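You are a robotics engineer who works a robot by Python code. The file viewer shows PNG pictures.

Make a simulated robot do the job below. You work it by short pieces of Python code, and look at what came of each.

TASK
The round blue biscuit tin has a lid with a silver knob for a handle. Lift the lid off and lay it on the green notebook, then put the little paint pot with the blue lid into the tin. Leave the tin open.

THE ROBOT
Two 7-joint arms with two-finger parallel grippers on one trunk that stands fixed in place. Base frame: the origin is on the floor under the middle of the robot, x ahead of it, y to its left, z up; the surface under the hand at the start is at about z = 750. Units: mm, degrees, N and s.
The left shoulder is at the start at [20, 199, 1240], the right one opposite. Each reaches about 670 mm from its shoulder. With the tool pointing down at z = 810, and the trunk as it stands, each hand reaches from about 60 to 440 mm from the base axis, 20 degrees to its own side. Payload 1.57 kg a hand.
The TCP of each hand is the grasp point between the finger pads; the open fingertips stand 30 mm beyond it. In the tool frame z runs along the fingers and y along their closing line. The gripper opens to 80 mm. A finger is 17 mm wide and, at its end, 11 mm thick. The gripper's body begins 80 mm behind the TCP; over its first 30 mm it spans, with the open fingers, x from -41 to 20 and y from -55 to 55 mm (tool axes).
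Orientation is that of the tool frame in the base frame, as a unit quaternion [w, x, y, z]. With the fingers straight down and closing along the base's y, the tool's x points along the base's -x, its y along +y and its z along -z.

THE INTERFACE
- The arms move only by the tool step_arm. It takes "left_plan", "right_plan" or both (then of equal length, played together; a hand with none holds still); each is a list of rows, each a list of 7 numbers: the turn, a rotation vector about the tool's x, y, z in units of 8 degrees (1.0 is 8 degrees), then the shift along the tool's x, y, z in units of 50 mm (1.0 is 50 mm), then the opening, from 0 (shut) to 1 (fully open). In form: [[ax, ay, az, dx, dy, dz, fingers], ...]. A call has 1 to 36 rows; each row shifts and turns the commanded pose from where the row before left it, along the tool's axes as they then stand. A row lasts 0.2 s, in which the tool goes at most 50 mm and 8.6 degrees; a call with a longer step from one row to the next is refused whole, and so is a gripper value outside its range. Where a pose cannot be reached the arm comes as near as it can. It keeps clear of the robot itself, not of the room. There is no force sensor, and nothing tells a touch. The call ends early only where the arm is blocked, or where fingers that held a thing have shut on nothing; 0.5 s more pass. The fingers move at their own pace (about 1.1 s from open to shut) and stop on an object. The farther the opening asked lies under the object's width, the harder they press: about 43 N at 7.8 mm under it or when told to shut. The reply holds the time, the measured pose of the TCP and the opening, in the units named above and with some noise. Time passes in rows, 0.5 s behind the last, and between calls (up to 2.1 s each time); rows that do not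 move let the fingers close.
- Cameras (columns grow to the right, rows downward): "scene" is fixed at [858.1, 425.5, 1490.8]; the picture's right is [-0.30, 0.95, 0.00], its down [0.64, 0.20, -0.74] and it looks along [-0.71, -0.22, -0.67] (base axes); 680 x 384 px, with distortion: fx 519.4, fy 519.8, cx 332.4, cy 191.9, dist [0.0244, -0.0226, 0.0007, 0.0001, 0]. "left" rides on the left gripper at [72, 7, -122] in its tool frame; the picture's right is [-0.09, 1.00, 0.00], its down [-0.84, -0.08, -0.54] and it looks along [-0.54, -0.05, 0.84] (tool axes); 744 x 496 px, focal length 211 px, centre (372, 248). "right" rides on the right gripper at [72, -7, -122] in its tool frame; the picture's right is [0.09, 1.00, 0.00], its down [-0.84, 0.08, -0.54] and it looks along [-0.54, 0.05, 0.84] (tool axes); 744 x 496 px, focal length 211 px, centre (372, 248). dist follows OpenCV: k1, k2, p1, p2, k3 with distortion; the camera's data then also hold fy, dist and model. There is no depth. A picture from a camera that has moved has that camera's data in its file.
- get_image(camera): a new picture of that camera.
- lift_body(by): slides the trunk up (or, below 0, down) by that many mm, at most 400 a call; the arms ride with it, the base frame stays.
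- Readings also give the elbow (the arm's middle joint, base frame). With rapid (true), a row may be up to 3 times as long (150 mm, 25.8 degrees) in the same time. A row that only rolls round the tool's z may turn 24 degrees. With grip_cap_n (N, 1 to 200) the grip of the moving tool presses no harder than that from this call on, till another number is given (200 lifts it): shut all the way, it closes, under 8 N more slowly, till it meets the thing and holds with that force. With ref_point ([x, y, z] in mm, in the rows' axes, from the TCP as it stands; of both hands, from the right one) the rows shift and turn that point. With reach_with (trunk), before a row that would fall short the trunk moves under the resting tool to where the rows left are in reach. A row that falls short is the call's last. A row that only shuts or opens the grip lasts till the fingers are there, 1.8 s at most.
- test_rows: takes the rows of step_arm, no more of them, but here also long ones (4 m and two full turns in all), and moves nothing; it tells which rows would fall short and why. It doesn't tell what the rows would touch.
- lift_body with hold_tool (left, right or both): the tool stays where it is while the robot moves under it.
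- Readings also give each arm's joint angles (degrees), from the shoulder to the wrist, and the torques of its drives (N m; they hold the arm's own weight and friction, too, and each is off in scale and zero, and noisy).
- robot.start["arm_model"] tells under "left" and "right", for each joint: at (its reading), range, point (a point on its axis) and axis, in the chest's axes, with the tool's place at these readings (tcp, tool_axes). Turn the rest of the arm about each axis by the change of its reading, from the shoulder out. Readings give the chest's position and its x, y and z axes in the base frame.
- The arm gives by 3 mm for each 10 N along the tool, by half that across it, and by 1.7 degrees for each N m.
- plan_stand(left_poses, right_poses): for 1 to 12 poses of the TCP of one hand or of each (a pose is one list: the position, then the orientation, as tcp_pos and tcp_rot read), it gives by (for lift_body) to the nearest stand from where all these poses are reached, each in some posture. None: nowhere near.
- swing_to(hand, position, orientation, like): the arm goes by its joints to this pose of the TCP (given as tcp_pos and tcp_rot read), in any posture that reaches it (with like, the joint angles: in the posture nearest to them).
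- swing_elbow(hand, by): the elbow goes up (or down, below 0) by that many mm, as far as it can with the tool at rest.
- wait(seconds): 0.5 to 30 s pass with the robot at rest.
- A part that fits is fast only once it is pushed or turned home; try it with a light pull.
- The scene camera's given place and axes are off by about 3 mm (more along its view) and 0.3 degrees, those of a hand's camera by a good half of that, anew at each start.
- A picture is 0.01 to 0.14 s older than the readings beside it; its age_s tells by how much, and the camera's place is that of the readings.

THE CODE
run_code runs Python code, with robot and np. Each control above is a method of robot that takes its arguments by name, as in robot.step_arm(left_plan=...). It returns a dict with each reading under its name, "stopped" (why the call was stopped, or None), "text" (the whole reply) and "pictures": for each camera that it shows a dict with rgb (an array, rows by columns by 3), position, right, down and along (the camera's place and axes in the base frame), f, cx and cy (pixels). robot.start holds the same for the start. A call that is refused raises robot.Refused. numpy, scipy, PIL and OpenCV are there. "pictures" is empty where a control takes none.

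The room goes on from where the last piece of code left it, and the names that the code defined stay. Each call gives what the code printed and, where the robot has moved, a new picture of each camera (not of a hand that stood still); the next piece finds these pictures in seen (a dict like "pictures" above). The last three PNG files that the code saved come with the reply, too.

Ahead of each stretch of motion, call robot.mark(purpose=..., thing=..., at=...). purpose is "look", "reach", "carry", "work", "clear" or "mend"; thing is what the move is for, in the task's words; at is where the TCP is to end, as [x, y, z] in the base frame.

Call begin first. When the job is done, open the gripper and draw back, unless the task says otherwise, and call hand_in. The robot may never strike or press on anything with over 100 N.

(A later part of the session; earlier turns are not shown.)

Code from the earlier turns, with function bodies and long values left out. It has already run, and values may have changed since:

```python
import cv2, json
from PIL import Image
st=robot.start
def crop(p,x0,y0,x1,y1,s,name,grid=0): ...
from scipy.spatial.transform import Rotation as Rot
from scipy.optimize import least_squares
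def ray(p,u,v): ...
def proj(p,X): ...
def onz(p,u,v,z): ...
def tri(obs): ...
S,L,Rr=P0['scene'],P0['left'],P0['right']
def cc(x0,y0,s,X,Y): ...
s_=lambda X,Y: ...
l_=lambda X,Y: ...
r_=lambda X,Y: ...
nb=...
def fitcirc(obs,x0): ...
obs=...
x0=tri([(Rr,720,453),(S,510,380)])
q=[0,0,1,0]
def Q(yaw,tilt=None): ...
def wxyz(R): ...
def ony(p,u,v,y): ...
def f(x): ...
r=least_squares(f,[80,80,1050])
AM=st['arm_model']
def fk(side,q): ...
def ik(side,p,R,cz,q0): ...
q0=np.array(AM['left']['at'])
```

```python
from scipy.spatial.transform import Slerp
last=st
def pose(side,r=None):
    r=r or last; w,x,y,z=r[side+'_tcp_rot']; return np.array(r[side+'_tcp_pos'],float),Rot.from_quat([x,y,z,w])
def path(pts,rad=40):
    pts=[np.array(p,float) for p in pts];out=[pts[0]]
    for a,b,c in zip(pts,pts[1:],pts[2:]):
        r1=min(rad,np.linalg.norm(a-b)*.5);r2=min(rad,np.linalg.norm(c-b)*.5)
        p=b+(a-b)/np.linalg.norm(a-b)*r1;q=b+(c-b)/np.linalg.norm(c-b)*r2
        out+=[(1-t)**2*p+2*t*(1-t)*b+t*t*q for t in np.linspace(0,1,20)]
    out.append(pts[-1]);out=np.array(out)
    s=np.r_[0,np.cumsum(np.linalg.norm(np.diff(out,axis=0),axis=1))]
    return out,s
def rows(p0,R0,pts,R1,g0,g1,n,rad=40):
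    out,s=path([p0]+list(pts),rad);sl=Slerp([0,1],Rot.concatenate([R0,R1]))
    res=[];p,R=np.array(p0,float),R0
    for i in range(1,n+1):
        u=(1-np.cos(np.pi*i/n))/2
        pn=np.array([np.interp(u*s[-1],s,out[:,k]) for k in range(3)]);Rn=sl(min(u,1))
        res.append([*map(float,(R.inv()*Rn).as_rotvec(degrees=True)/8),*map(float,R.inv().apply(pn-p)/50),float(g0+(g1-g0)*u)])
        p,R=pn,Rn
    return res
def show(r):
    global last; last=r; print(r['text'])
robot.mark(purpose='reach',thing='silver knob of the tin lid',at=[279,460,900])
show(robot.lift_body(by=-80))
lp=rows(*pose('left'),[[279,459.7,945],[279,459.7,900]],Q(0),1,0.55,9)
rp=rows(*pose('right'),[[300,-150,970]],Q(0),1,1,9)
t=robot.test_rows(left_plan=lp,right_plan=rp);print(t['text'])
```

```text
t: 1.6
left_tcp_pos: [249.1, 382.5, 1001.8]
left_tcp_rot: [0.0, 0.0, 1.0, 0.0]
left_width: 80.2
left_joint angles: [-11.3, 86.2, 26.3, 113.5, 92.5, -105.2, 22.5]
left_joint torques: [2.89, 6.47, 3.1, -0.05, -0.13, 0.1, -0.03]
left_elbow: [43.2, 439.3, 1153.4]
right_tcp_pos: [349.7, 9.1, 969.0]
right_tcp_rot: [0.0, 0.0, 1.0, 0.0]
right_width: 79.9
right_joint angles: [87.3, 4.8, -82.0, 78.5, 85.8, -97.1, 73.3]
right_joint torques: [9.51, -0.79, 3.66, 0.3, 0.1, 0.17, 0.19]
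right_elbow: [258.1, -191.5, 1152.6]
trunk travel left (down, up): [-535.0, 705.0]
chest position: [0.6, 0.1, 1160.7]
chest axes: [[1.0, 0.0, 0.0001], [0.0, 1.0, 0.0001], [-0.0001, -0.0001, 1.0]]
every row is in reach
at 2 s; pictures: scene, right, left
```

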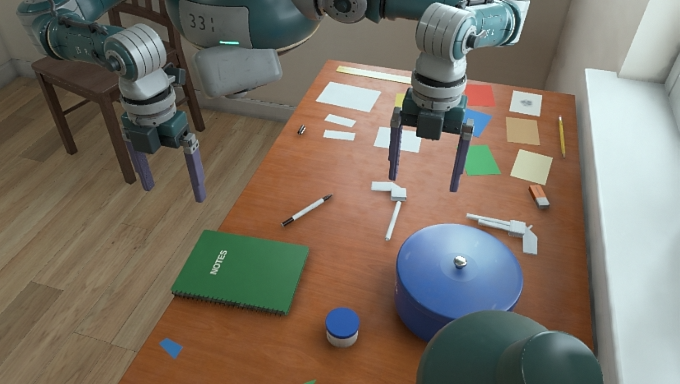

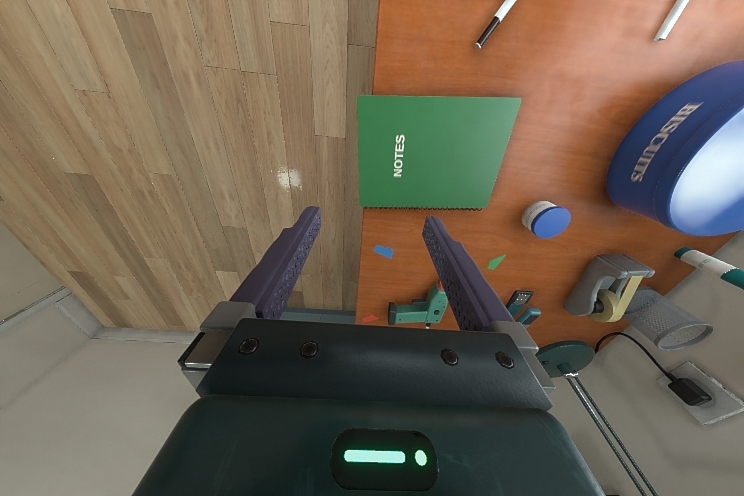

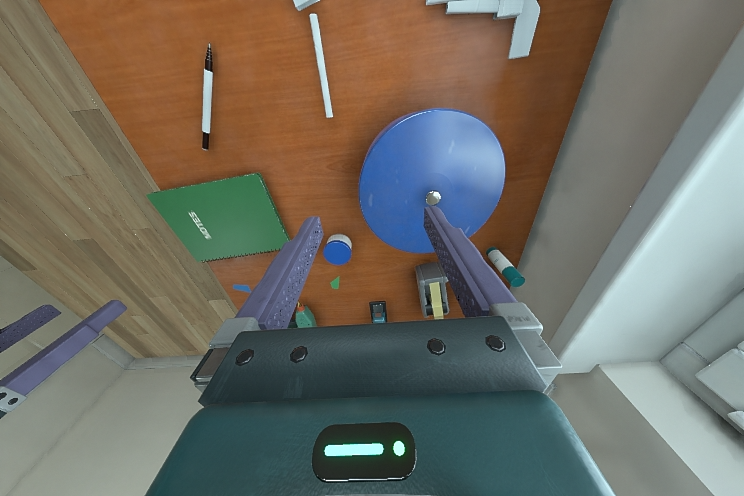

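```python
P1=dict(seen)
robot.mark(purpose='reach',thing='silver knob of the tin lid',at=[279,460,900])
show(robot.step_arm(left_plan=lp,right_plan=rp))
P2={c:robot.get_image(camera=c)['pictures'][c] for c in ('scene','left','right')}
def ov(p,X,x0,y0,x1,y1,s,name):
    im=cv2.resize(np.ascontiguousarray(p['rgb'][y0:y1,x0:x1]),None,fx=s,fy=s,interpolation=cv2.INTER_CUBIC)
    for u,v in proj(p,X): cv2.circle(im,(int((u-x0+.5)*s),int((v-y0+.5)*s)),2,(255,0,0),-1)
    Image.fromarray(im).save(name)
def circ(c,r,n=24): return [[c[0]+r*np.cos(t),c[1]+r*np.sin(t),c[2]] for t in np.linspace(0,2*np.pi,n,endpoint=False)]
def tips(side):
    p,R=pose(side);w=last[side+'_width']/2
    return [p+R.apply([a,b*w,30]) for a in (-8.5,8.5) for b in (-1,1)]
X=circ([279,459.6,853.6],10.5)+circ([279,459.6,838.5],30.3)+tips('left')
ov(P2['left'],X,300,140,440,270,7,'a.png')
ov(P2['scene'],X,420,200,500,290,10,'b.png')
ov(P1['right'],circ([279.3,459.8,836],99.5,90)+circ([279.3,459.8,820],99.5,90)+circ([279.3,459.8,749],98,90),594,50,744,250,5,'c.png')
```

```text
t: 3.9
left_tcp_pos: [278.3, 458.5, 898.9]
left_tcp_rot: [-0.002, 0.001, 1.0, 0.0]
left_width: 45.1
left_joint angles: [-37.6, 101.7, 14.6, 86.7, 101.5, -67.5, -0.4]
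left_joint torques: [4.28, 6.01, 2.89, -0.69, -0.15, 0.04, 0.02]
left_elbow: [71.5, 433.6, 1187.3]
right_tcp_pos: [297.4, -150.4, 969.1]
right_tcp_rot: [0.0, 0.0, 1.0, 0.0]
right_width: 79.9
right_joint angles: [82.7, 44.8, -77.0, 117.8, 89.0, -99.3, 72.3]
right_joint torques: [7.85, 0.58, 4.0, 0.48, 0.19, -0.05, 0.22]
right_elbow: [209.0, -350.6, 1142.8]
left joints allow a turn about the tool's z of: [170.0, -100.0]
right joints allow a turn about the tool's z of: [100.0, -240.0]
trunk travel left (down, up): [-535.0, 705.0]
chest position: [0.5, 0.1, 1160.7]
chest axes: [[1.0, 0.0, 0.0], [0.0, 1.0, 0.0], [0.0, 0.0, 1.0]]
at 4 s; pictures: scene, right, left, a.png, b.png, c.png
```

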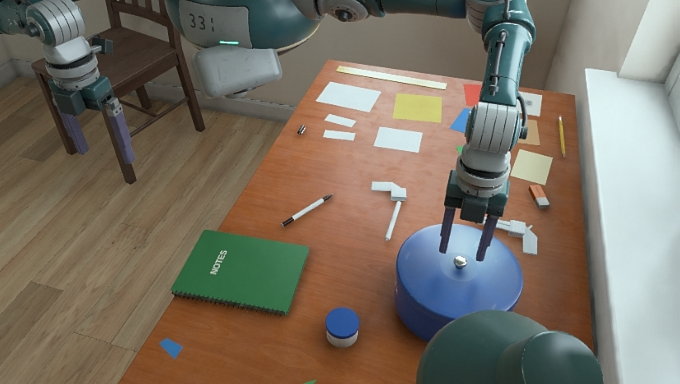

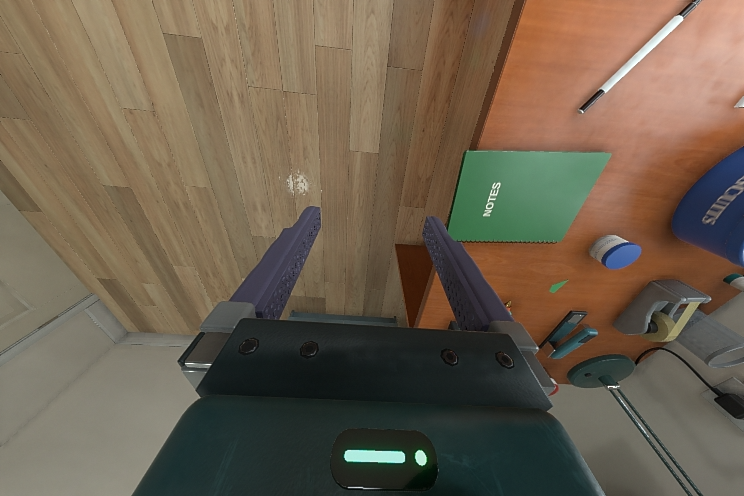

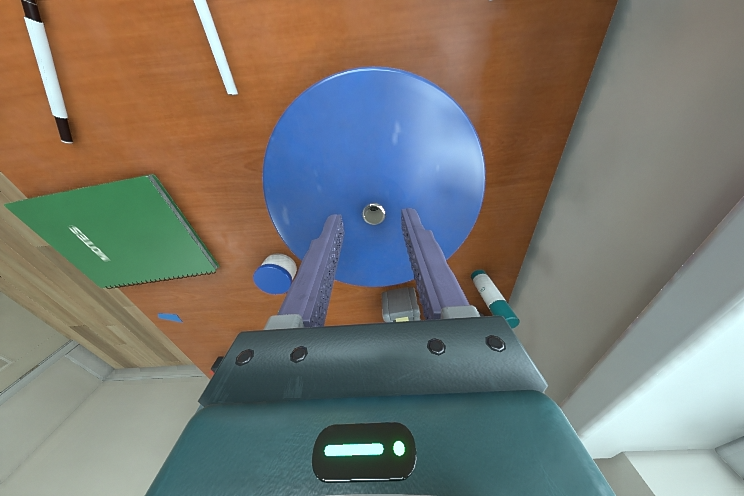

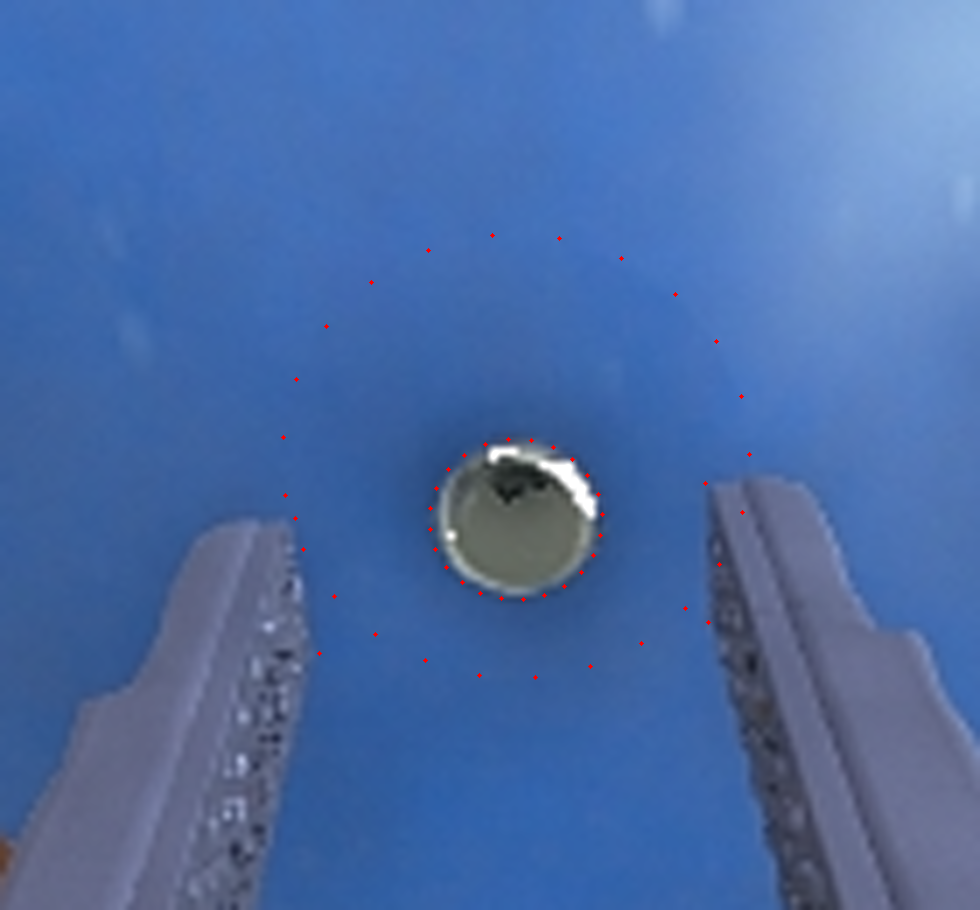

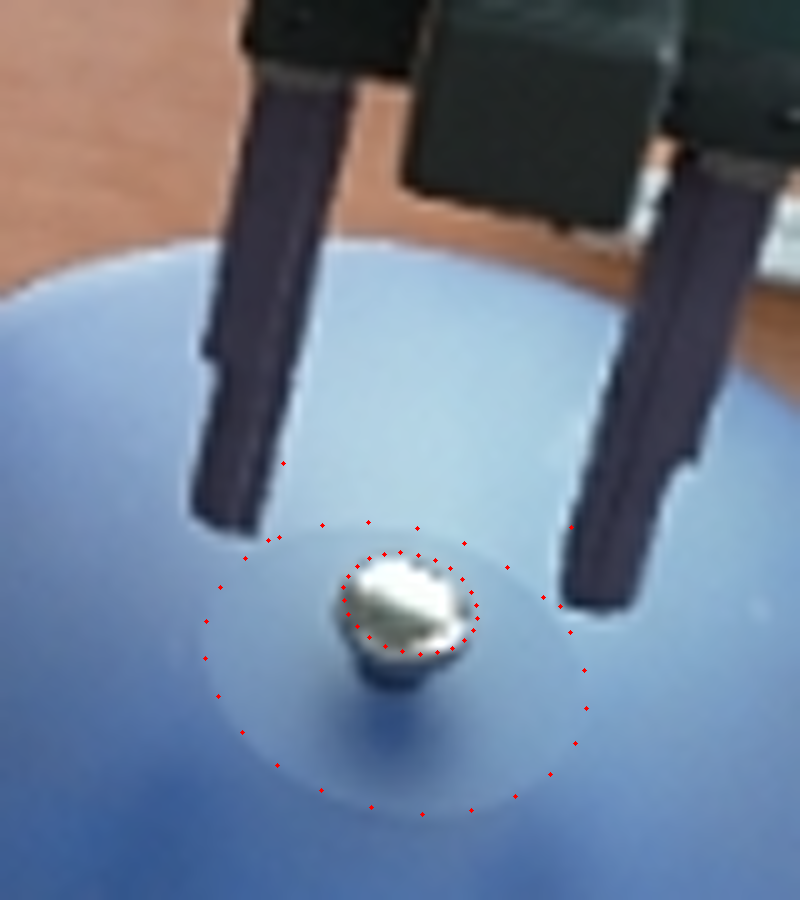

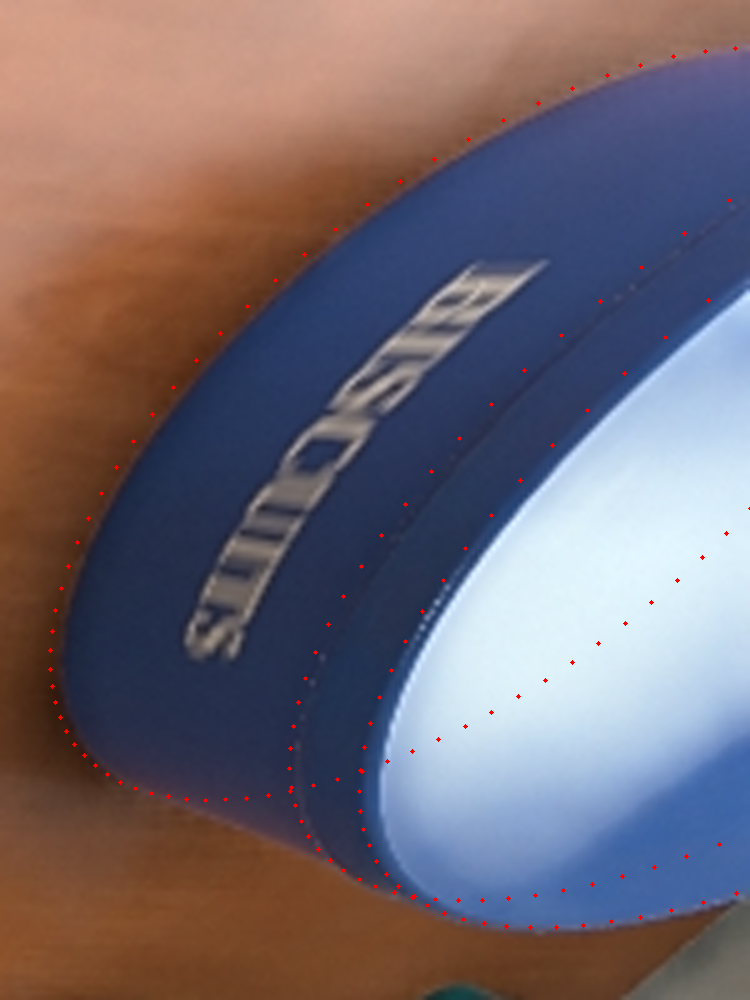

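```python
robot.mark(purpose='reach',thing='silver knob of the tin lid',at=[279,459.6,871.5])
lp=rows(*pose('left'),[[279,459.6,871.5]],Q(0),0.55,0.42,4)+[[0,0,0,0,0,0,0]]
show(robot.step_arm(left_plan=lp,grip_cap_n=35))
P3={c:robot.get_image(camera=c)['pictures'][c] for c in ('scene','left')}
crop(P3['left'],300,160,440,290,7,'a.png')
crop(P3['scene'],420,200,500,290,10,'b.png')
```

```text
t: 6.2
left_tcp_pos: [279.9, 460.0, 871.4]
left_tcp_rot: [0.003, 0.001, 1.0, 0.003]
left_width: 20.1
left_joint angles: [-47.2, 104.3, 15.9, 84.9, 104.1, -59.1, -1.2]
left_joint torques: [4.89, 5.2, 3.23, -0.39, 0.32, -0.04, -0.11]
left_elbow: [86.6, 429.6, 1187.6]
right_tcp_pos: [297.4, -149.9, 968.9]
right_tcp_rot: [0.0, 0.0, 1.0, 0.0]
right_width: 79.9
right_joint angles: [82.7, 44.8, -77.0, 117.7, 89.0, -99.3, 72.3]
right_joint torques: [8.19, 0.27, 3.83, 0.34, 0.19, 0.02, 0.18]
right_elbow: [210.8, -349.0, 1143.0]
left joints allow a turn about the tool's z of: [170.0, -20.0]
trunk travel left (down, up): [-535.0, 705.0]
chest position: [0.4, 0.4, 1160.7]
chest axes: [[1.0, 0.0, -0.0001], [0.0, 1.0, 0.0004], [0.0001, -0.0004, 1.0]]
at 6 s; pictures: scene, left, a.png, b.png
```

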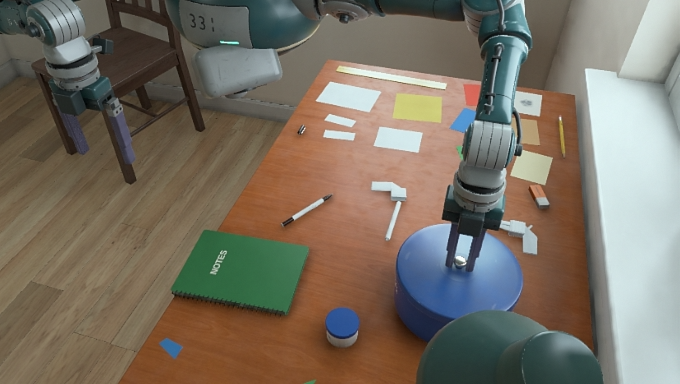

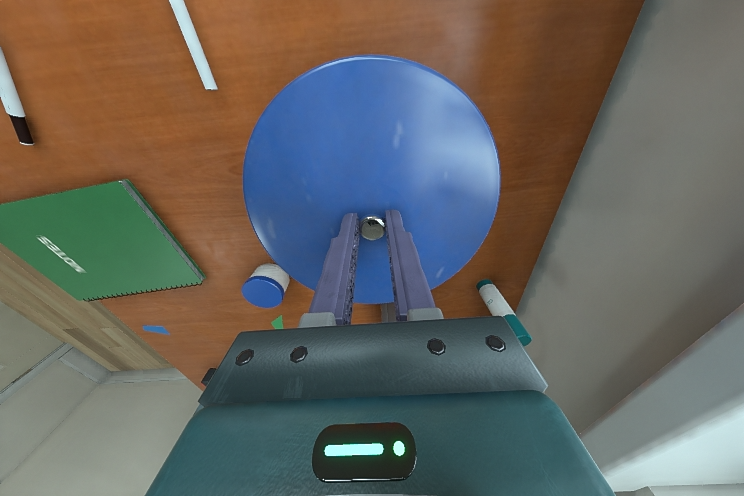

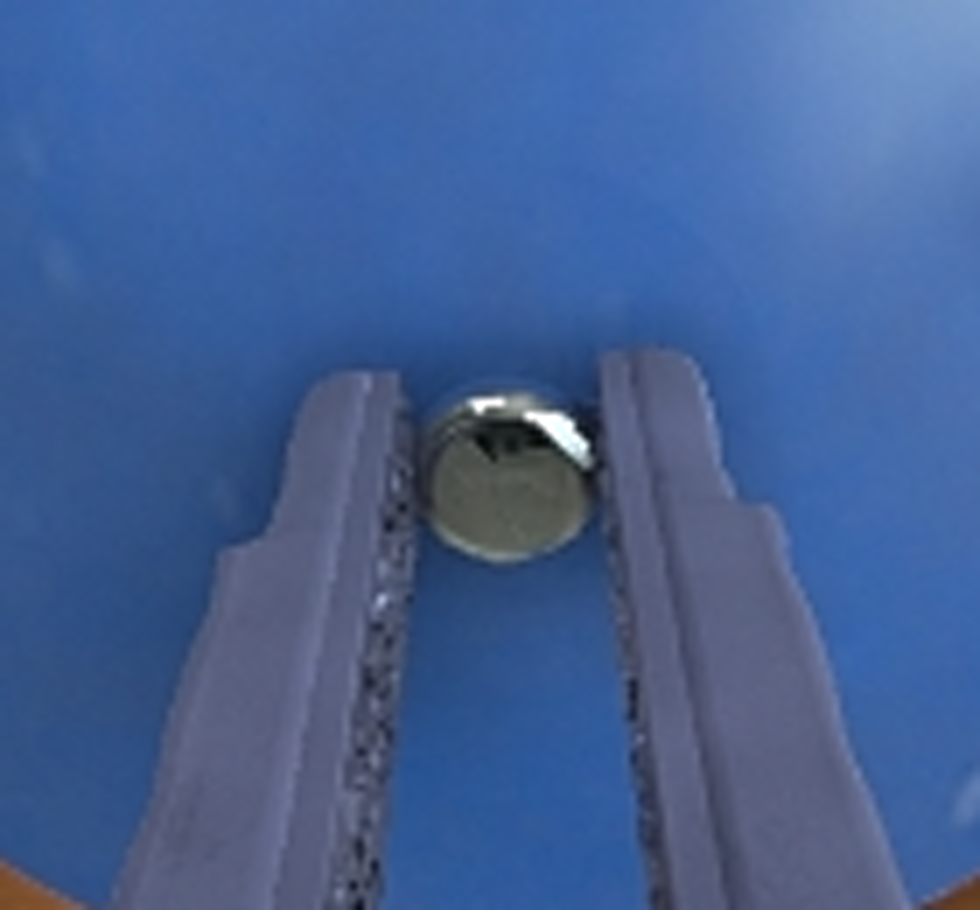

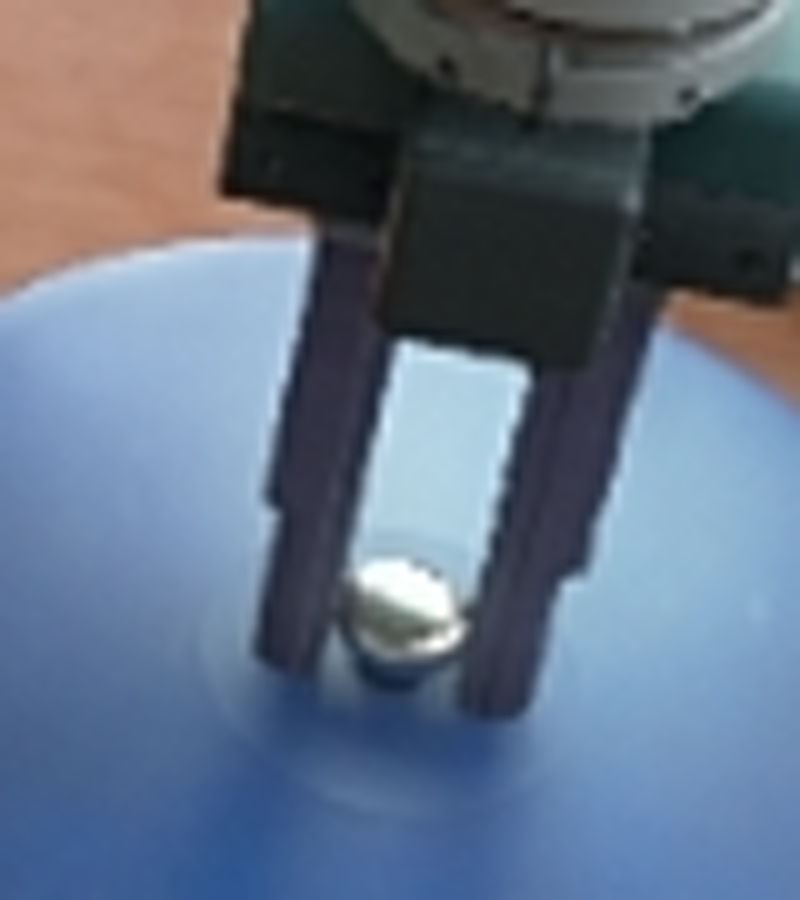

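```python
p,R=pose('left')
robot.mark(purpose='carry',thing='lid of the biscuit tin',at=[float(p[0]),float(p[1]),915])
lp=rows(p,R,[[p[0],p[1],915]],R,0,0,6)
show(robot.step_arm(left_plan=lp))
P4={c:robot.get_image(camera=c)['pictures'][c] for c in ('scene','left','right')}
crop(P4['scene'],370,180,560,350,5,'a.png')
p,R=pose('left')
lp=rows(p,R,[[327,92,915],[327,92,830]],R,0,0,16,rad=120)
print(np.abs(lp).max(0));print(robot.test_rows(left_plan=lp)['text'])
```

```text
t: 7.7
left_tcp_pos: [279.4, 459.3, 915.4]
left_tcp_rot: [0.003, 0.001, 1.0, 0.003]
left_width: 20.1
left_joint angles: [-31.5, 100.0, 13.6, 88.1, 99.3, -71.8, 0.4]
left_joint torques: [4.74, 6.79, 3.2, -0.6, -0.09, -0.03, 0.02]
left_elbow: [68.5, 431.4, 1189.6]
right_tcp_pos: [297.4, -150.4, 969.0]
right_tcp_rot: [0.0, 0.0, 1.0, 0.0]
right_width: 79.9
right_joint angles: [82.7, 44.8, -77.0, 117.7, 89.0, -99.3, 72.3]
right_joint torques: [8.0, 0.1, 3.9, 0.29, 0.2, 0.02, 0.19]
right_elbow: [210.8, -349.0, 1143.0]
left joints allow a turn about the tool's z of: [170.0, -130.0]
trunk travel left (down, up): [-535.0, 705.0]
chest position: [0.5, -0.0, 1160.7]
chest axes: [[1.0, 0.0, -0.0001], [0.0, 1.0, -0.0001], [0.0001, 0.0001, 1.0]]
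[0.         0.         0.         0.10968996 0.83326517 0.49500551
 0.        ]
left hand would fall short: row 7, 8, 9, 10, 11, 12, 13, 14, 15 (row 7: the arm would meet the robot's body; short by 30.0 mm and 0.0 degrees; another posture of the arm reaches the last pose; with reach_with the robot looks for a place from which the rows are in reach)
at 8 s; pictures: scene, left, a.png
```

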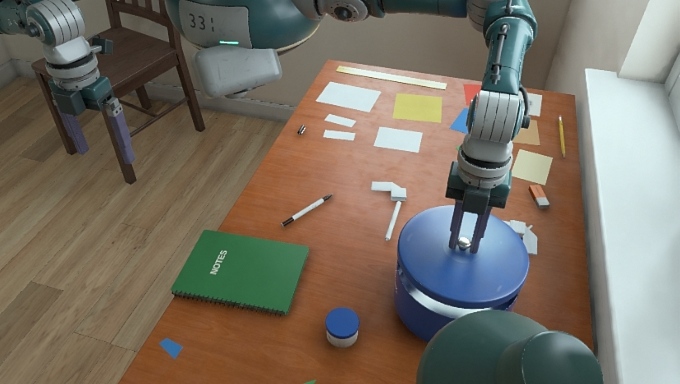

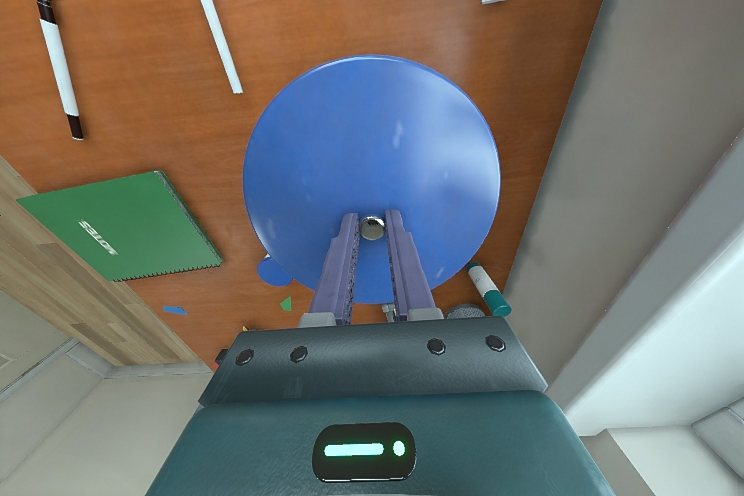

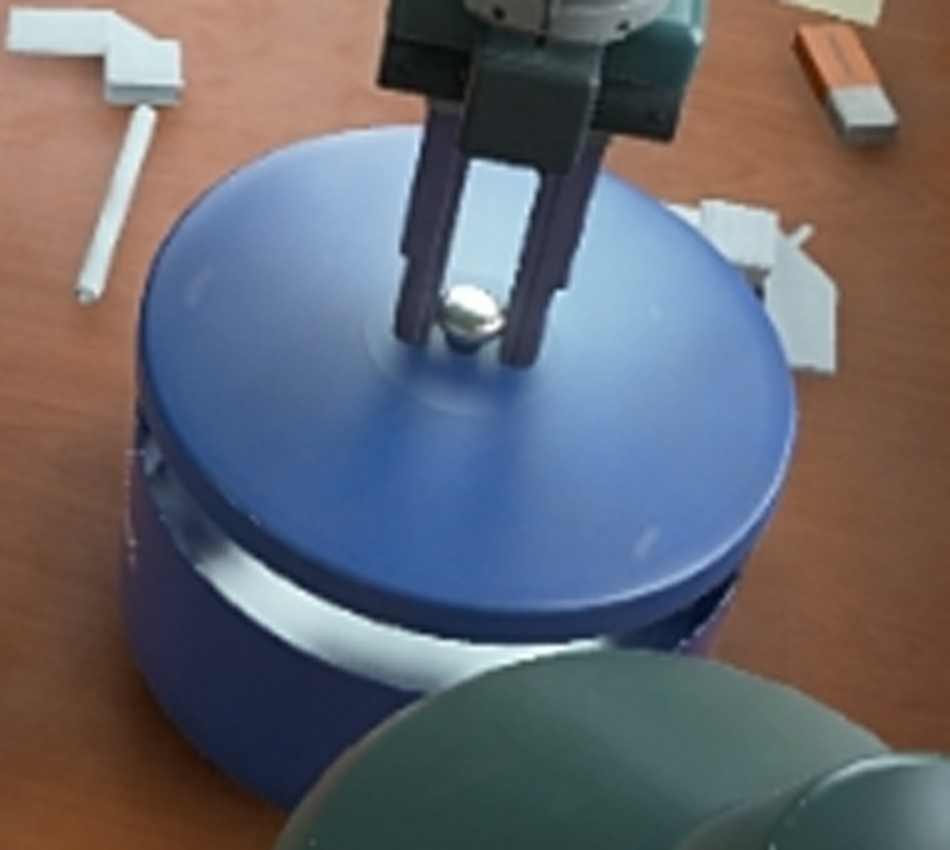

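```python
p,R=pose('left')
for pts,yaw in [([[306,255,910],[327,92,850],[327,92,825]],0),([[350,380,912],[360,255,905],[327,92,850],[327,92,825]],0),([[380,380,912],[390,255,905],[327,92,850],[327,92,825]],0),([[306,255,910],[327,92,850],[327,92,825]],-50),([[320,255,980],[327,92,950],[327,92,825]],0),([[350,380,912],[360,255,905],[327,92,850],[327,92,825]],-50)]:
    lp=rows(p,R,pts,Rot.from_euler('z',yaw,degrees=True)*R,0,0,18,rad=60)
    print(pts,yaw,robot.test_rows(left_plan=lp)['text'])
q=np.array([11,70,-3,86,70,-96,-3.])
out,s=path([p,[306,255,910],[327,92,850],[327,92,811]],60)
for u in np.linspace(0,1,12):
    pn=np.array([np.interp(u*s[-1],s,out[:,k]) for k in range(3)])
    q,e,el=ik('left',pn,R,1160.7,q);print(pn.round(0),q,e,el)
```

```text
[[306, 255, 910], [327, 92, 850], [327, 92, 825]] 0 left hand would fall short: row 8, 9, 10, 11, 12, 13, 14, 15, 16, 17, 18 (row 8: the arm would meet the robot's body; short by 23.0 mm and 0.0 degrees; another posture of the arm reaches the last pose; with reach_with the robot looks for a place from which the rows are in reach)
[[350, 380, 912], [360, 255, 905], [327, 92, 850], [327, 92, 825]] 0 left hand would fall short: row 6, 7, 8, 9, 10, 11, 12, 13, 14, 15, 16, 17, 18 (row 6: the arm would meet the robot's body; short by 30.0 mm and 0.0 degrees; another posture of the arm reaches the last pose; with reach_with the robot looks for a place from which the rows are in reach)
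[[380, 380, 912], [390, 255, 905], [327, 92, 850], [327, 92, 825]] 0 left hand would fall short: row 5, 6, 7, 8, 9, 10, 11, 12, 13, 14, 15, 16, 17, 18 (row 5: the arm would meet the robot's body; short by 7.0 mm and 0.0 degrees; another posture of the arm reaches the last pose; with reach_with the robot looks for a place from which the rows are in reach)
[[306, 255, 910], [327, 92, 850], [327, 92, 825]] -50 left hand would fall short: row 8, 9, 10, 11, 12, 13, 14, 15, 17 (row 8: the arm would meet the robot's body; short by 23.0 mm and 3.0 degrees; another posture of the arm reaches the last pose; with reach_with the robot looks for a place from which the rows are in reach)
[[320, 255, 980], [327, 92, 950], [327, 92, 825]] 0 left hand would fall short: row 7, 9, 10, 11, 12, 13, 14, 15, 16, 17 (row 7: the arm would meet the robot's body; short by 27.0 mm and 0.0 degrees; another posture of the arm reaches the last pose; with reach_with the robot looks for a place from which the rows are in reach)
[[350, 380, 912], [360, 255, 905], [327, 92, 850], [327, 92, 825]] -50 left hand would fall short: row 6, 7, 8, 9, 10, 11, 12, 13, 14, 15, 16 (row 6: the arm would meet the robot's body; short by 20.0 mm and 2.0 degrees; another posture of the arm reaches the last pose; with reach_with the robot looks for a place from which the rows are in reach)
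[279. 459. 915.] [ 12.  73.  -1.  88.  72. -99.  -2.] 0.0 [  60.  427. 1096.]
[284. 422. 914.] [  13.   70.   -3.   96.   71. -102.    7.] 0.0 [  64.  424. 1087.]
[289. 385. 913.] [  17.   66.   -7.  103.   69. -105.   15.] 0.0 [  74.  417. 1073.]
[294. 348. 912.] [  22.   61.  -11.  108.   67. -109.   22.] 0.0 [  88.  406. 1059.]
[299. 311. 911.] [  26.   55.  -16.  112.   64. -113.   29.] 0.0 [ 106.  391. 1044.]
[304. 274. 908.] [  31.   50.  -23.  114.   62. -115.   36.] 0.0 [ 124.  376. 1035.]
[308. 237. 901.] [  35.   45.  -31.  114.   61. -115.   43.] 0.0 [ 141.  360. 1029.]
[313. 202. 890.] [  38.   39.  -36.  113.   57. -115.   47.] 0.0 [ 157.  338. 1020.]
[317. 167. 878.] [  39.   32.  -41.  110.   53. -115.   50.] 0.0 [ 169.  313. 1009.]
[322. 132. 864.] [  40.   26.  -45.  106.   49. -114.   53.] 0.0 [ 179.  286. 1002.]
[326. 100. 846.] [  41.   20.  -49.  100.   44. -110.   54.] 0.0 [184. 261. 996.]
[327.  92. 811.] [  39.   18.  -52.   94.   41. -104.   52.] 0.0 [178. 254. 988.]
at 8 s; pictures: scene
```

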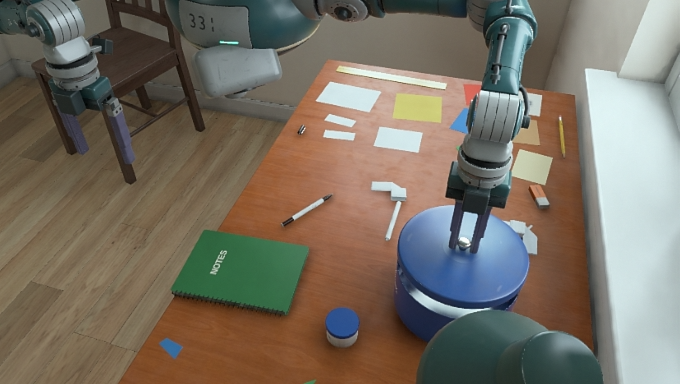

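```python
robot.mark(purpose='carry',thing='lid of the biscuit tin',at=[327,92,825])
show(robot.swing_elbow(hand='left',by=-85))
p,R=pose('left')
lp=rows(p,R,[[312,250,910],[327,92,860],[327,92,825]],R,0,0,16,rad=50)
print(np.abs(lp).max(0));print(robot.test_rows(left_plan=lp)['text'])
```

```text
t: 8.9
left_tcp_pos: [280.9, 459.3, 915.4]
left_tcp_rot: [0.003, 0.001, 1.0, 0.003]
left_width: 20.1
left_joint angles: [-48.3, 95.0, 37.3, 88.0, 93.5, -78.6, 1.0]
left_joint torques: [4.24, 5.77, 3.58, -0.17, -0.04, 0.06, -0.01]
left_elbow: [60.3, 436.1, 1166.9]
left hand out of reach, approached as far as the arm can: row 1
right_tcp_pos: [297.4, -150.4, 969.1]
right_tcp_rot: [0.0, 0.0, 1.0, 0.0]
right_width: 79.9
right_joint angles: [85.1, 44.9, -78.8, 117.6, 90.5, -98.4, 72.4]
right_joint torques: [8.26, -0.25, 4.01, 0.11, 0.2, 0.02, 0.19]
right_elbow: [203.9, -350.4, 1146.2]
trunk travel left (down, up): [-535.0, 705.0]
chest position: [-0.2, -1.5, 1157.0]
chest axes: [[1.0, 0.0, -0.0001], [0.0, 1.0, -0.0001], [0.0001, 0.0001, 1.0]]
[0.         0.         0.         0.11313732 0.78073108 0.31986969
 0.        ]
left hand would fall short: row 7, 8, 9, 10, 11, 12, 13, 14, 16 (row 7: the arm would meet the robot's body; short by 6.0 mm and 0.0 degrees; another posture of the arm reaches the last pose; with reach_with the robot looks for a place from which the rows are in reach)
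at 9 s; pictures: scene
```

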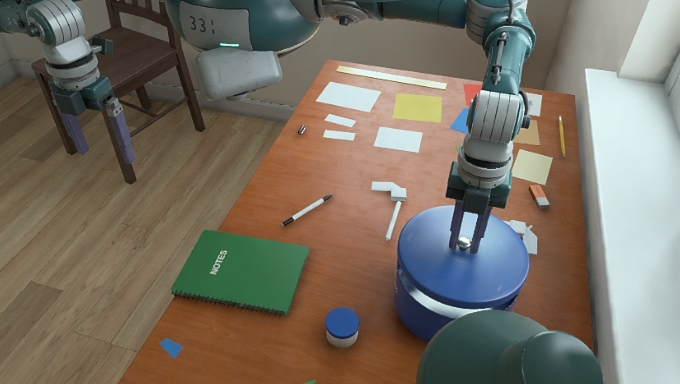

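```python
p,R=pose('left')
for via in [[260,400,915],[245,400,915],[230,400,915],[210,390,915],[240,430,915],[220,430,915],[245,400,935]]:
    lp=rows(p,R,[via,[290,250,908],[327,92,860],[327,92,825]],R,0,0,18,rad=50)
    print(via,robot.test_rows(left_plan=lp)['text'][:200])
qn=np.array(last['left_joint angles']);cz=last['chest position'][2]
for tgt,q0 in [([289,385,925],[17,66,-7,103,69,-105,15]),([308,237,901],[35,45,-31,114,61,-113,43]),([327,92,850],[41,20,-49,100,44,-110,54])]:
    q,e,el=ik('left',np.array(tgt),R,cz,np.array(q0,float));print(tgt,q,e)
    for u in np.linspace(0,1,9):
        t,Rq,_=fk('left',qn+(q-qn)*u);print('   ',(t+[0,0,cz]).round(0),np.degrees(np.arccos(-Rq[2,2].clip(-1,1))).round(1))
```

```text
[260, 400, 915] left hand would fall short: row 9, 10, 11, 12, 13, 14, 15, 16, 17 (row 9: the arm would meet the robot's body; short by 18.0 mm and 0.0 degrees; another posture of the arm reaches the last pose; with 
[245, 400, 915] left hand would fall short: row 9, 10, 11, 12, 13, 14, 15, 17, 18 (row 9: the arm would meet the robot's body; short by 24.0 mm and 0.0 degrees; another posture of the arm reaches the last pose; with 
[230, 400, 915] left hand would fall short: row 9, 10, 11, 12, 13, 14, 15, 16, 17, 18 (row 9: the arm would meet the robot's body; short by 8.0 mm and 0.0 degrees; another posture of the arm reaches the last pose; wi
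[210, 390, 915] left hand would fall short: row 10, 11, 12, 13, 14, 15, 16, 17, 18 (row 10: the arm would meet the robot's body; short by 37.0 mm and 0.0 degrees; another posture of the arm reaches the last pose; wit
[240, 430, 915] left hand would fall short: row 9, 10, 11, 12, 13, 14, 15, 16, 17 (row 9: the arm would meet the robot's body; short by 11.0 mm and 0.0 degrees; another posture of the arm reaches the last pose; with 
[220, 430, 915] left hand would fall short: row 9, 10, 11, 12, 13, 14, 15, 17 (row 9: the arm would meet the robot's body; short by 7.0 mm and 0.0 degrees; another posture of the arm reaches the last pose; with reach
[245, 400, 935] left hand would fall short: row 9, 10, 11, 12, 13, 14, 15, 16, 17, 18 (row 9: the arm would meet the robot's body; short by 12.0 mm and 0.0 degrees; another posture of the arm reaches the last pose; w
[289, 385, 925] [  19.   67.   -7.  104.   71. -108.   16.] 0.0
    [280. 459. 916.] 0.5
    [268. 463. 917.] 0.6
    [258. 461. 917.] 1.2
    [252. 455. 914.] 1.7
    [251. 446. 912.] 2.2
    [254. 433. 910.] 2.5
    [262. 418. 911.] 2.4
    [272. 401. 915.] 1.6
    [286. 383. 923.] 0.6
[308, 237, 901] [  36.   46.  -31.  115.   62. -115.   44.] 0.0
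    [280. 459. 916.] 0.5
    [254. 459. 904.] 2.2
    [236. 446. 889.] 5.0
    [229. 421. 874.] 7.7
    [233. 389. 863.] 9.6
    [245. 352. 859.] 10.2
    [263. 313. 863.] 9.0
    [285. 274. 877.] 5.6
    [306. 236. 900.] 0.2
[327, 92, 850] [  42.   18.  -49.   99.   45. -112.   55.] 0.0
    [280. 459. 916.] 0.5
    [237. 470. 885.] 3.5
    [209. 452. 846.] 8.5
    [201. 410. 809.] 13.6
    [212. 351. 783.] 17.6
    [236. 284. 774.] 19.0
    [267. 216. 783.] 16.8
    [299. 151. 809.] 10.5
    [326.  92. 850.] 0.1
at 9 s; pictures: scene
```

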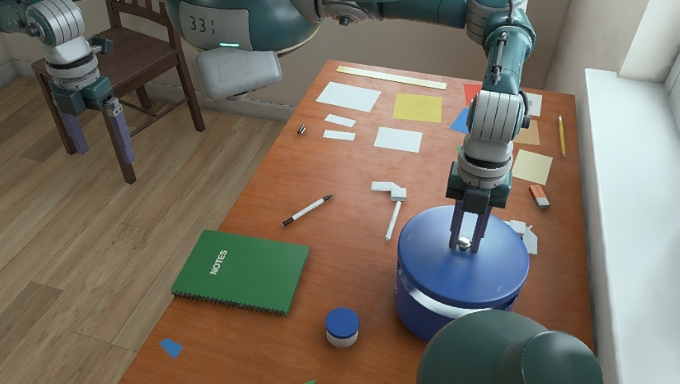

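```python
for tgt in ([292,400,940],[295,415,935],[300,400,935]):
  for q0 in ([17,66,-7,103,69,-105,15],[15,78,-3,100,80,-100,12],[25,55,-12,100,60,-112,12],[60,85,-45,100,88,-100,12]):
    q,e,el=ik('left',np.array(tgt),R,cz,np.array(q0,float))
    m=[]
    for u in np.linspace(0,1,21):
        t,Rq,_=fk('left',qn+(q-qn)*u);a=np.arccos(-Rq[2,2].clip(-1,1));m.append([t[2]+cz-52-100*np.sin(a),np.degrees(a)])
    m=np.array(m);print(tgt,q,e,el,'lowest lid edge',m[:,0].min().round(0),'tilt',m[:,1].max().round(1))
```

```text
[292, 400, 940] [  23.   68.   -7.  100.   72. -110.   12.] 0.0 [  80.  420. 1082.] lowest lid edge 863.0 tilt 2.0
[292, 400, 940] [  24.   71.  -11.  100.   75. -106.   13.] 0.0 [  77.  424. 1093.] lowest lid edge 863.0 tilt 1.9
[292, 400, 940] [  22.   63.   -1.  100.   66. -115.   10.] 0.0 [  86.  411. 1065.] lowest lid edge 863.0 tilt 1.5
[292, 400, 940] [ 53.  82. -51. 100.  85. -93.  16.] 0.0 [  71.  433. 1139.] lowest lid edge 863.0 tilt 1.5
[295, 415, 935] [  23.   68.   -7.   96.   70. -108.    8.] 0.0 [  80.  420. 1083.] lowest lid edge 863.0 tilt 0.9
[295, 415, 935] [  25.   71.  -12.   96.   73. -105.    9.] 0.0 [  78.  424. 1093.] lowest lid edge 863.0 tilt 0.9
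[295, 415, 935] [  22.   64.   -2.   96.   66. -113.    6.] 0.0 [  85.  413. 1068.] lowest lid edge 863.0 tilt 1.5
[295, 415, 935] [ 53.  82. -51.  96.  85. -92.  12.] 0.0 [  72.  433. 1138.] lowest lid edge 863.0 tilt 1.5
[300, 400, 935] [  26.   66.   -9.   97.   69. -110.   11.] 0.0 [  88.  416. 1077.] lowest lid edge 863.0 tilt 1.5
[300, 400, 935] [  27.   69.  -13.   97.   72. -107.   12.] 0.0 [  85.  420. 1087.] lowest lid edge 863.0 tilt 1.6
[300, 400, 935] [  25.   62.   -4.   97.   65. -114.    9.] 0.0 [  92.  409. 1064.] lowest lid edge 862.0 tilt 1.5
[300, 400, 935] [ 53.  80. -51.  97.  84. -93.  15.] 0.0 [  79.  431. 1133.] lowest lid edge 861.0 tilt 2.0
at 9 s; pictures: none, as the robot has not moved
```

```python
robot.mark(purpose='carry',thing='lid of the biscuit tin',at=[327,92,825])
show(robot.swing_to(hand='left',position=[297,410,930],orientation=[float(v) for v in wxyz(R)],like=[25,69,-12,96,72,-106,10]))
p,R=pose('left')
lp=rows(p,R,[[315,250,905],[327,92,858],[327,92,825]],R,0,0,15,rad=50)
print(np.abs(lp).max(0));print(robot.test_rows(left_plan=lp)['text'])
```

```text
t: 11.5
left_tcp_pos: [279.8, 426.9, 921.5]
left_tcp_rot: [-0.005, -0.02, 1.0, -0.008]
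left_width: 20.1
left_joint angles: [-39.2, 96.8, 28.4, 94.5, 95.5, -79.0, 10.0]
left_joint torques: [3.79, 6.53, 3.49, -0.33, -0.06, 0.09, 0.07]
left_elbow: [62.8, 437.1, 1171.6]
right_tcp_pos: [297.4, -150.4, 969.2]
right_tcp_rot: [0.0, 0.0, 1.0, 0.0]
right_width: 79.9
right_joint angles: [85.3, 44.9, -78.6, 117.6, 90.7, -98.6, 72.4]
right_joint torques: [8.11, -0.14, 3.91, 0.02, 0.12, 0.1, 0.18]
right_elbow: [207.1, -349.1, 1147.8]
trunk travel left (down, up): [-533.0, 707.0]
chest position: [-0.1, -0.1, 1154.9]
chest axes: [[1.0, 0.0, 0.0], [0.0, 1.0, -0.0002], [0.0, 0.0002, 1.0]]
stopped (left hand): the arm was blocked (arm near the robot's body); the commanded pose is now the measured one
[0.         0.         0.         0.11100122 0.75660512 0.31084982
 0.        ]
left hand would fall short: row 7, 8, 9, 10, 11, 12, 13, 14, 15 (row 7: the arm would meet the robot's body; short by 37.0 mm and 0.0 degrees; another posture of the arm reaches the last pose; with reach_with the robot looks for a place from which the rows are in reach)
at 12 s; pictures: scene, left
```

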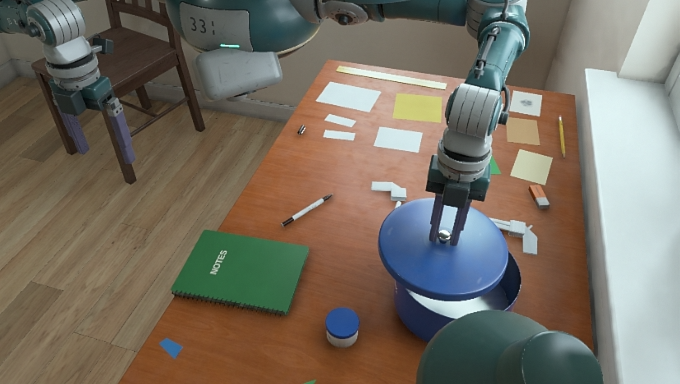

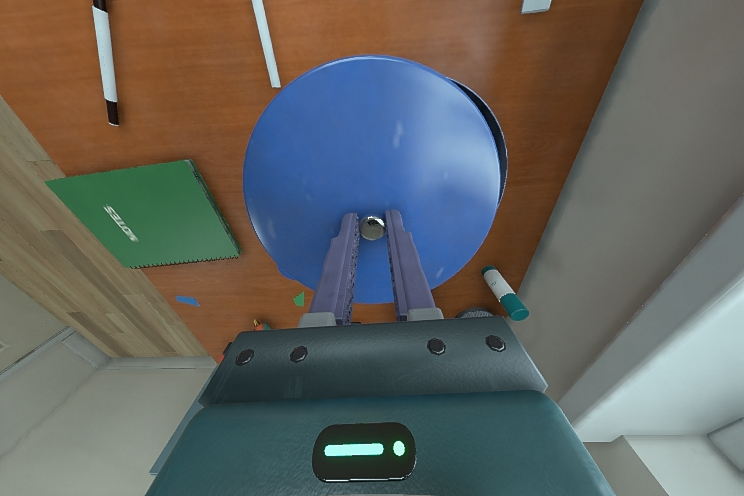

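```python
import time
p,R=pose('left');RG=Q(0)
def T(pts,n=20,Rt=None,rad=50):
    t0=time.time()
    lp=rows(p,R,pts,RG if Rt is None else Rt,0,0,n,rad=rad)
    t=robot.test_rows(left_plan=lp);print(pts,'->',t['text'][:230],round(time.time()-t0,1));return t
t=T([[249,382,996]],8);print({k:v for k,v in t.items() if k!='pictures'})
END=[[327,92,858],[327,92,825]]
T([[249,382,996],[280,250,960]]+END,24)
T([[200,400,921],[180,330,915],[260,220,900]]+END,26)
T([[150,420,921],[150,330,915],[260,220,900]]+END,26)
T([[250,427,780],[300,250,780]]+END,26)
T([[260,415,921],[280,300,905],[300,230,895]]+END,36)
T([[300,350,921]],12)
T([[300,320,921]],12)
T([[300,300,921]],12)
T([[250,300,921]],12)
T([[220,260,921]],12)
```

```text
[[249, 382, 996]] -> every row is in reach 0.1
{'stopped': None, 'text': 'every row is in reach', 'every row is in reach': ''}
[[249, 382, 996], [280, 250, 960], [327, 92, 858], [327, 92, 825]] -> left hand would fall short: row 12, 13, 14, 15, 16, 17, 18, 19, 20, 21 (row 12: the arm would meet the robot's body; short by 6.0 mm and 0.0 degrees; another posture of the arm reaches the last pose; with reach_with the robot look 0.3
[[200, 400, 921], [180, 330, 915], [260, 220, 900], [327, 92, 858], [327, 92, 825]] -> every row is in reach 0.2
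[[150, 420, 921], [150, 330, 915], [260, 220, 900], [327, 92, 858], [327, 92, 825]] -> every row is in reach 0.2
[[250, 427, 780], [300, 250, 780], [327, 92, 858], [327, 92, 825]] -> left hand would fall short: row 10, 11, 12, 13, 14, 15, 16, 17, 18, 19, 20, 21, 22, 23, 24, 25 (row 10: the arm would meet the robot's body; short by 19.0 mm and 0.0 degrees; another posture of the arm reaches the last pose; with  0.4
[[260, 415, 921], [280, 300, 905], [300, 230, 895], [327, 92, 858], [327, 92, 825]] -> left hand would fall short: row 17, 18, 19, 20, 21, 22, 23, 24, 25, 26, 27, 28, 29, 30, 31, 32, 33, 34 (row 17: the arm would meet the robot's body; short by 16.0 mm and 0.0 degrees; another posture of the arm reaches the last pos 0.4
[[300, 350, 921]] -> every row is in reach 0.1
[[300, 320, 921]] -> every row is in reach 0.1
[[300, 300, 921]] -> every row is in reach 0.1
[[250, 300, 921]] -> every row is in reach 0.1
[[220, 260, 921]] -> every row is in reach 0.1
at 12 s; pictures: scene
```

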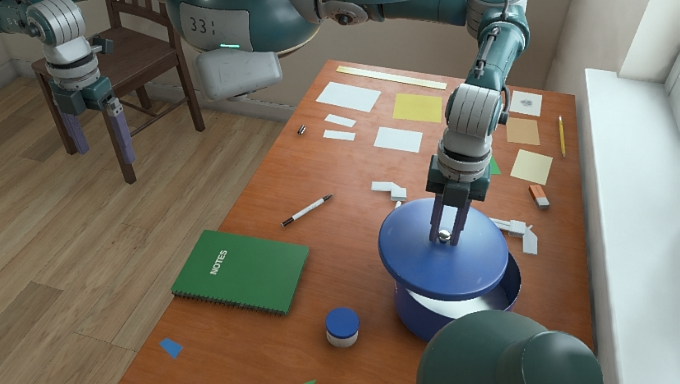

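```python
for v2 in ([260,220,900],[240,230,903],[280,220,903]):
  for y in (380,350,320):
    s=''
    for x in (240,230,220,210,200,190,180,170):
        lp=rows(p,R,[[x,y,916],v2]+END,RG,0,0,20,rad=60)
        s+=' %d:%s'%(x,'ok' if robot.test_rows(left_plan=lp)['text'].startswith('every') else '--')
    print(v2,y,s)
```

```text
[260, 220, 900] 380  240:ok 230:ok 220:ok 210:ok 200:ok 190:ok 180:ok 170:ok
[260, 220, 900] 350  240:ok 230:ok 220:ok 210:ok 200:ok 190:ok 180:ok 170:ok
[260, 220, 900] 320  240:-- 230:-- 220:ok 210:ok 200:ok 190:ok 180:ok 170:ok
[240, 230, 903] 380  240:ok 230:ok 220:ok 210:ok 200:ok 190:ok 180:ok 170:ok
[240, 230, 903] 350  240:ok 230:ok 220:ok 210:ok 200:ok 190:ok 180:ok 170:ok
[240, 230, 903] 320  240:-- 230:ok 220:ok 210:ok 200:ok 190:ok 180:ok 170:ok
[280, 220, 903] 380  240:ok 230:ok 220:ok 210:ok 200:ok 190:ok 180:ok 170:ok
[280, 220, 903] 350  240:ok 230:ok 220:ok 210:ok 200:ok 190:ok 180:ok 170:ok
[280, 220, 903] 320  240:-- 230:ok 220:ok 210:ok 200:ok 190:ok 180:ok 170:ok
at 12 s; pictures: scene
```

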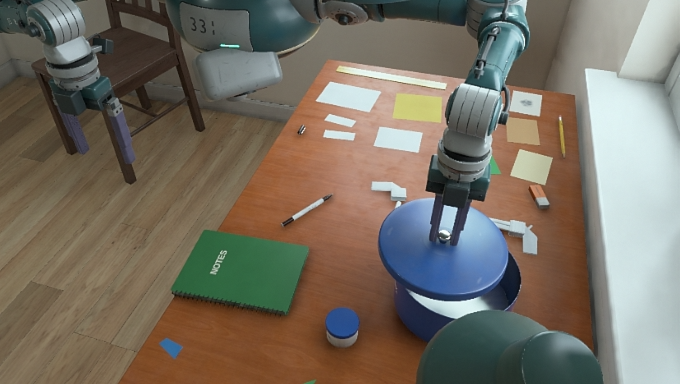

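```python
RG=Rot.from_quat([0.001,1,0.002,0.002])
lp=rows(p,R,[[215,360,916],[255,220,900]]+END,RG,0,0,20,rad=60)
t=robot.test_rows(left_plan=lp)['text'];print(t,np.abs(lp).max(0))
if t.startswith('every'):
    robot.mark(purpose='carry',thing='lid of the biscuit tin',at=[327,92,825])
    show(robot.step_arm(left_plan=lp))
    P5={c:robot.get_image(camera=c)['pictures'][c] for c in ('scene','left','right')}
```

```text
every row is in reach [0.0111629  0.00787732 0.02353114 0.28304573 0.60570059 0.23924544
 0.        ]
t: 16.5
left_tcp_pos: [327.0, 93.3, 824.0]
left_tcp_rot: [0.002, 0.002, 1.0, 0.0]
left_width: 20.1
left_joint angles: [54.5, 26.0, -71.2, 96.1, 58.7, -94.3, 63.3]
left_joint torques: [7.43, 0.07, 3.04, 2.04, -0.02, 0.04, -0.04]
left_elbow: [211.7, 282.2, 1031.0]
right_tcp_pos: [297.4, -150.2, 968.9]
right_tcp_rot: [0.0, 0.0, 1.0, 0.0]
right_width: 79.9
right_joint angles: [85.3, 44.9, -78.6, 117.6, 90.8, -98.7, 72.4]
right_joint torques: [8.18, 0.45, 3.95, 0.26, 0.2, 0.05, 0.18]
right_elbow: [207.1, -349.1, 1147.8]
left joints allow a turn about the tool's z of: [240.0, -130.0]
trunk travel left (down, up): [-530.0, 710.0]
chest position: [-0.2, -0.0, 1154.4]
chest axes: [[1.0, 0.0, -0.0001], [0.0, 1.0, 0.0], [0.0001, 0.0, 1.0]]
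at 16 s; pictures: scene, left
```

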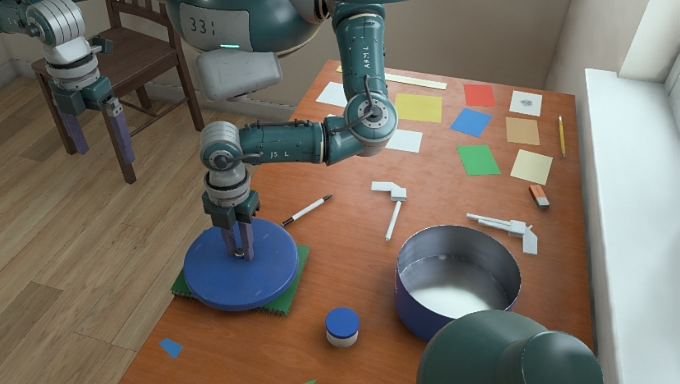

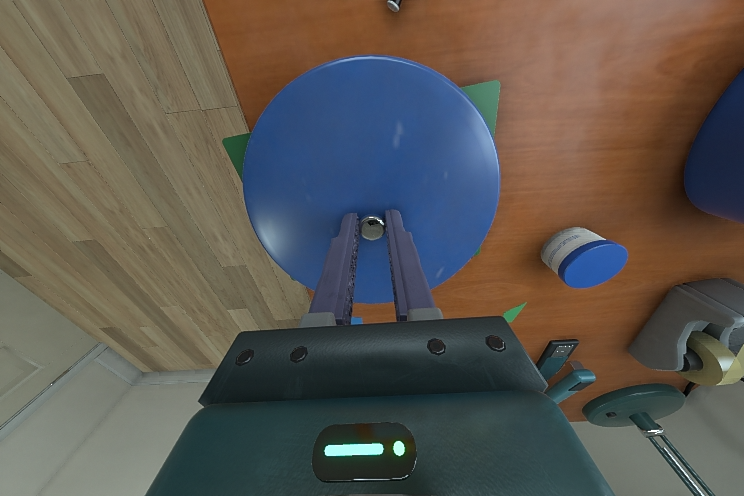

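```python
p,R=pose('left');off=p-np.array([279.9,460,871.4])
c=np.array([279.3,459.8,820])+off;print(c)
NB=[n[0] for n in nb]
ov(P5['right'],circ(c,99.3,60)+circ(c+[0,0,16],99.3,60)+NB,435,110,625,275,6,'a.png')
ov(P5['scene'],circ(c,99.3,60)+circ(c+[0,0,16],99.3,60)+NB,160,205,320,325,7,'b.png')
ov(P5['left'],circ([399.5,300.1,785.7],27.3)+circ([399.5,300.1,749],26),525,210,645,305,9,'c.png')
```

```text
[326.4  93.1 772.6]
at 16 s; pictures: a.png, b.png, c.png
```

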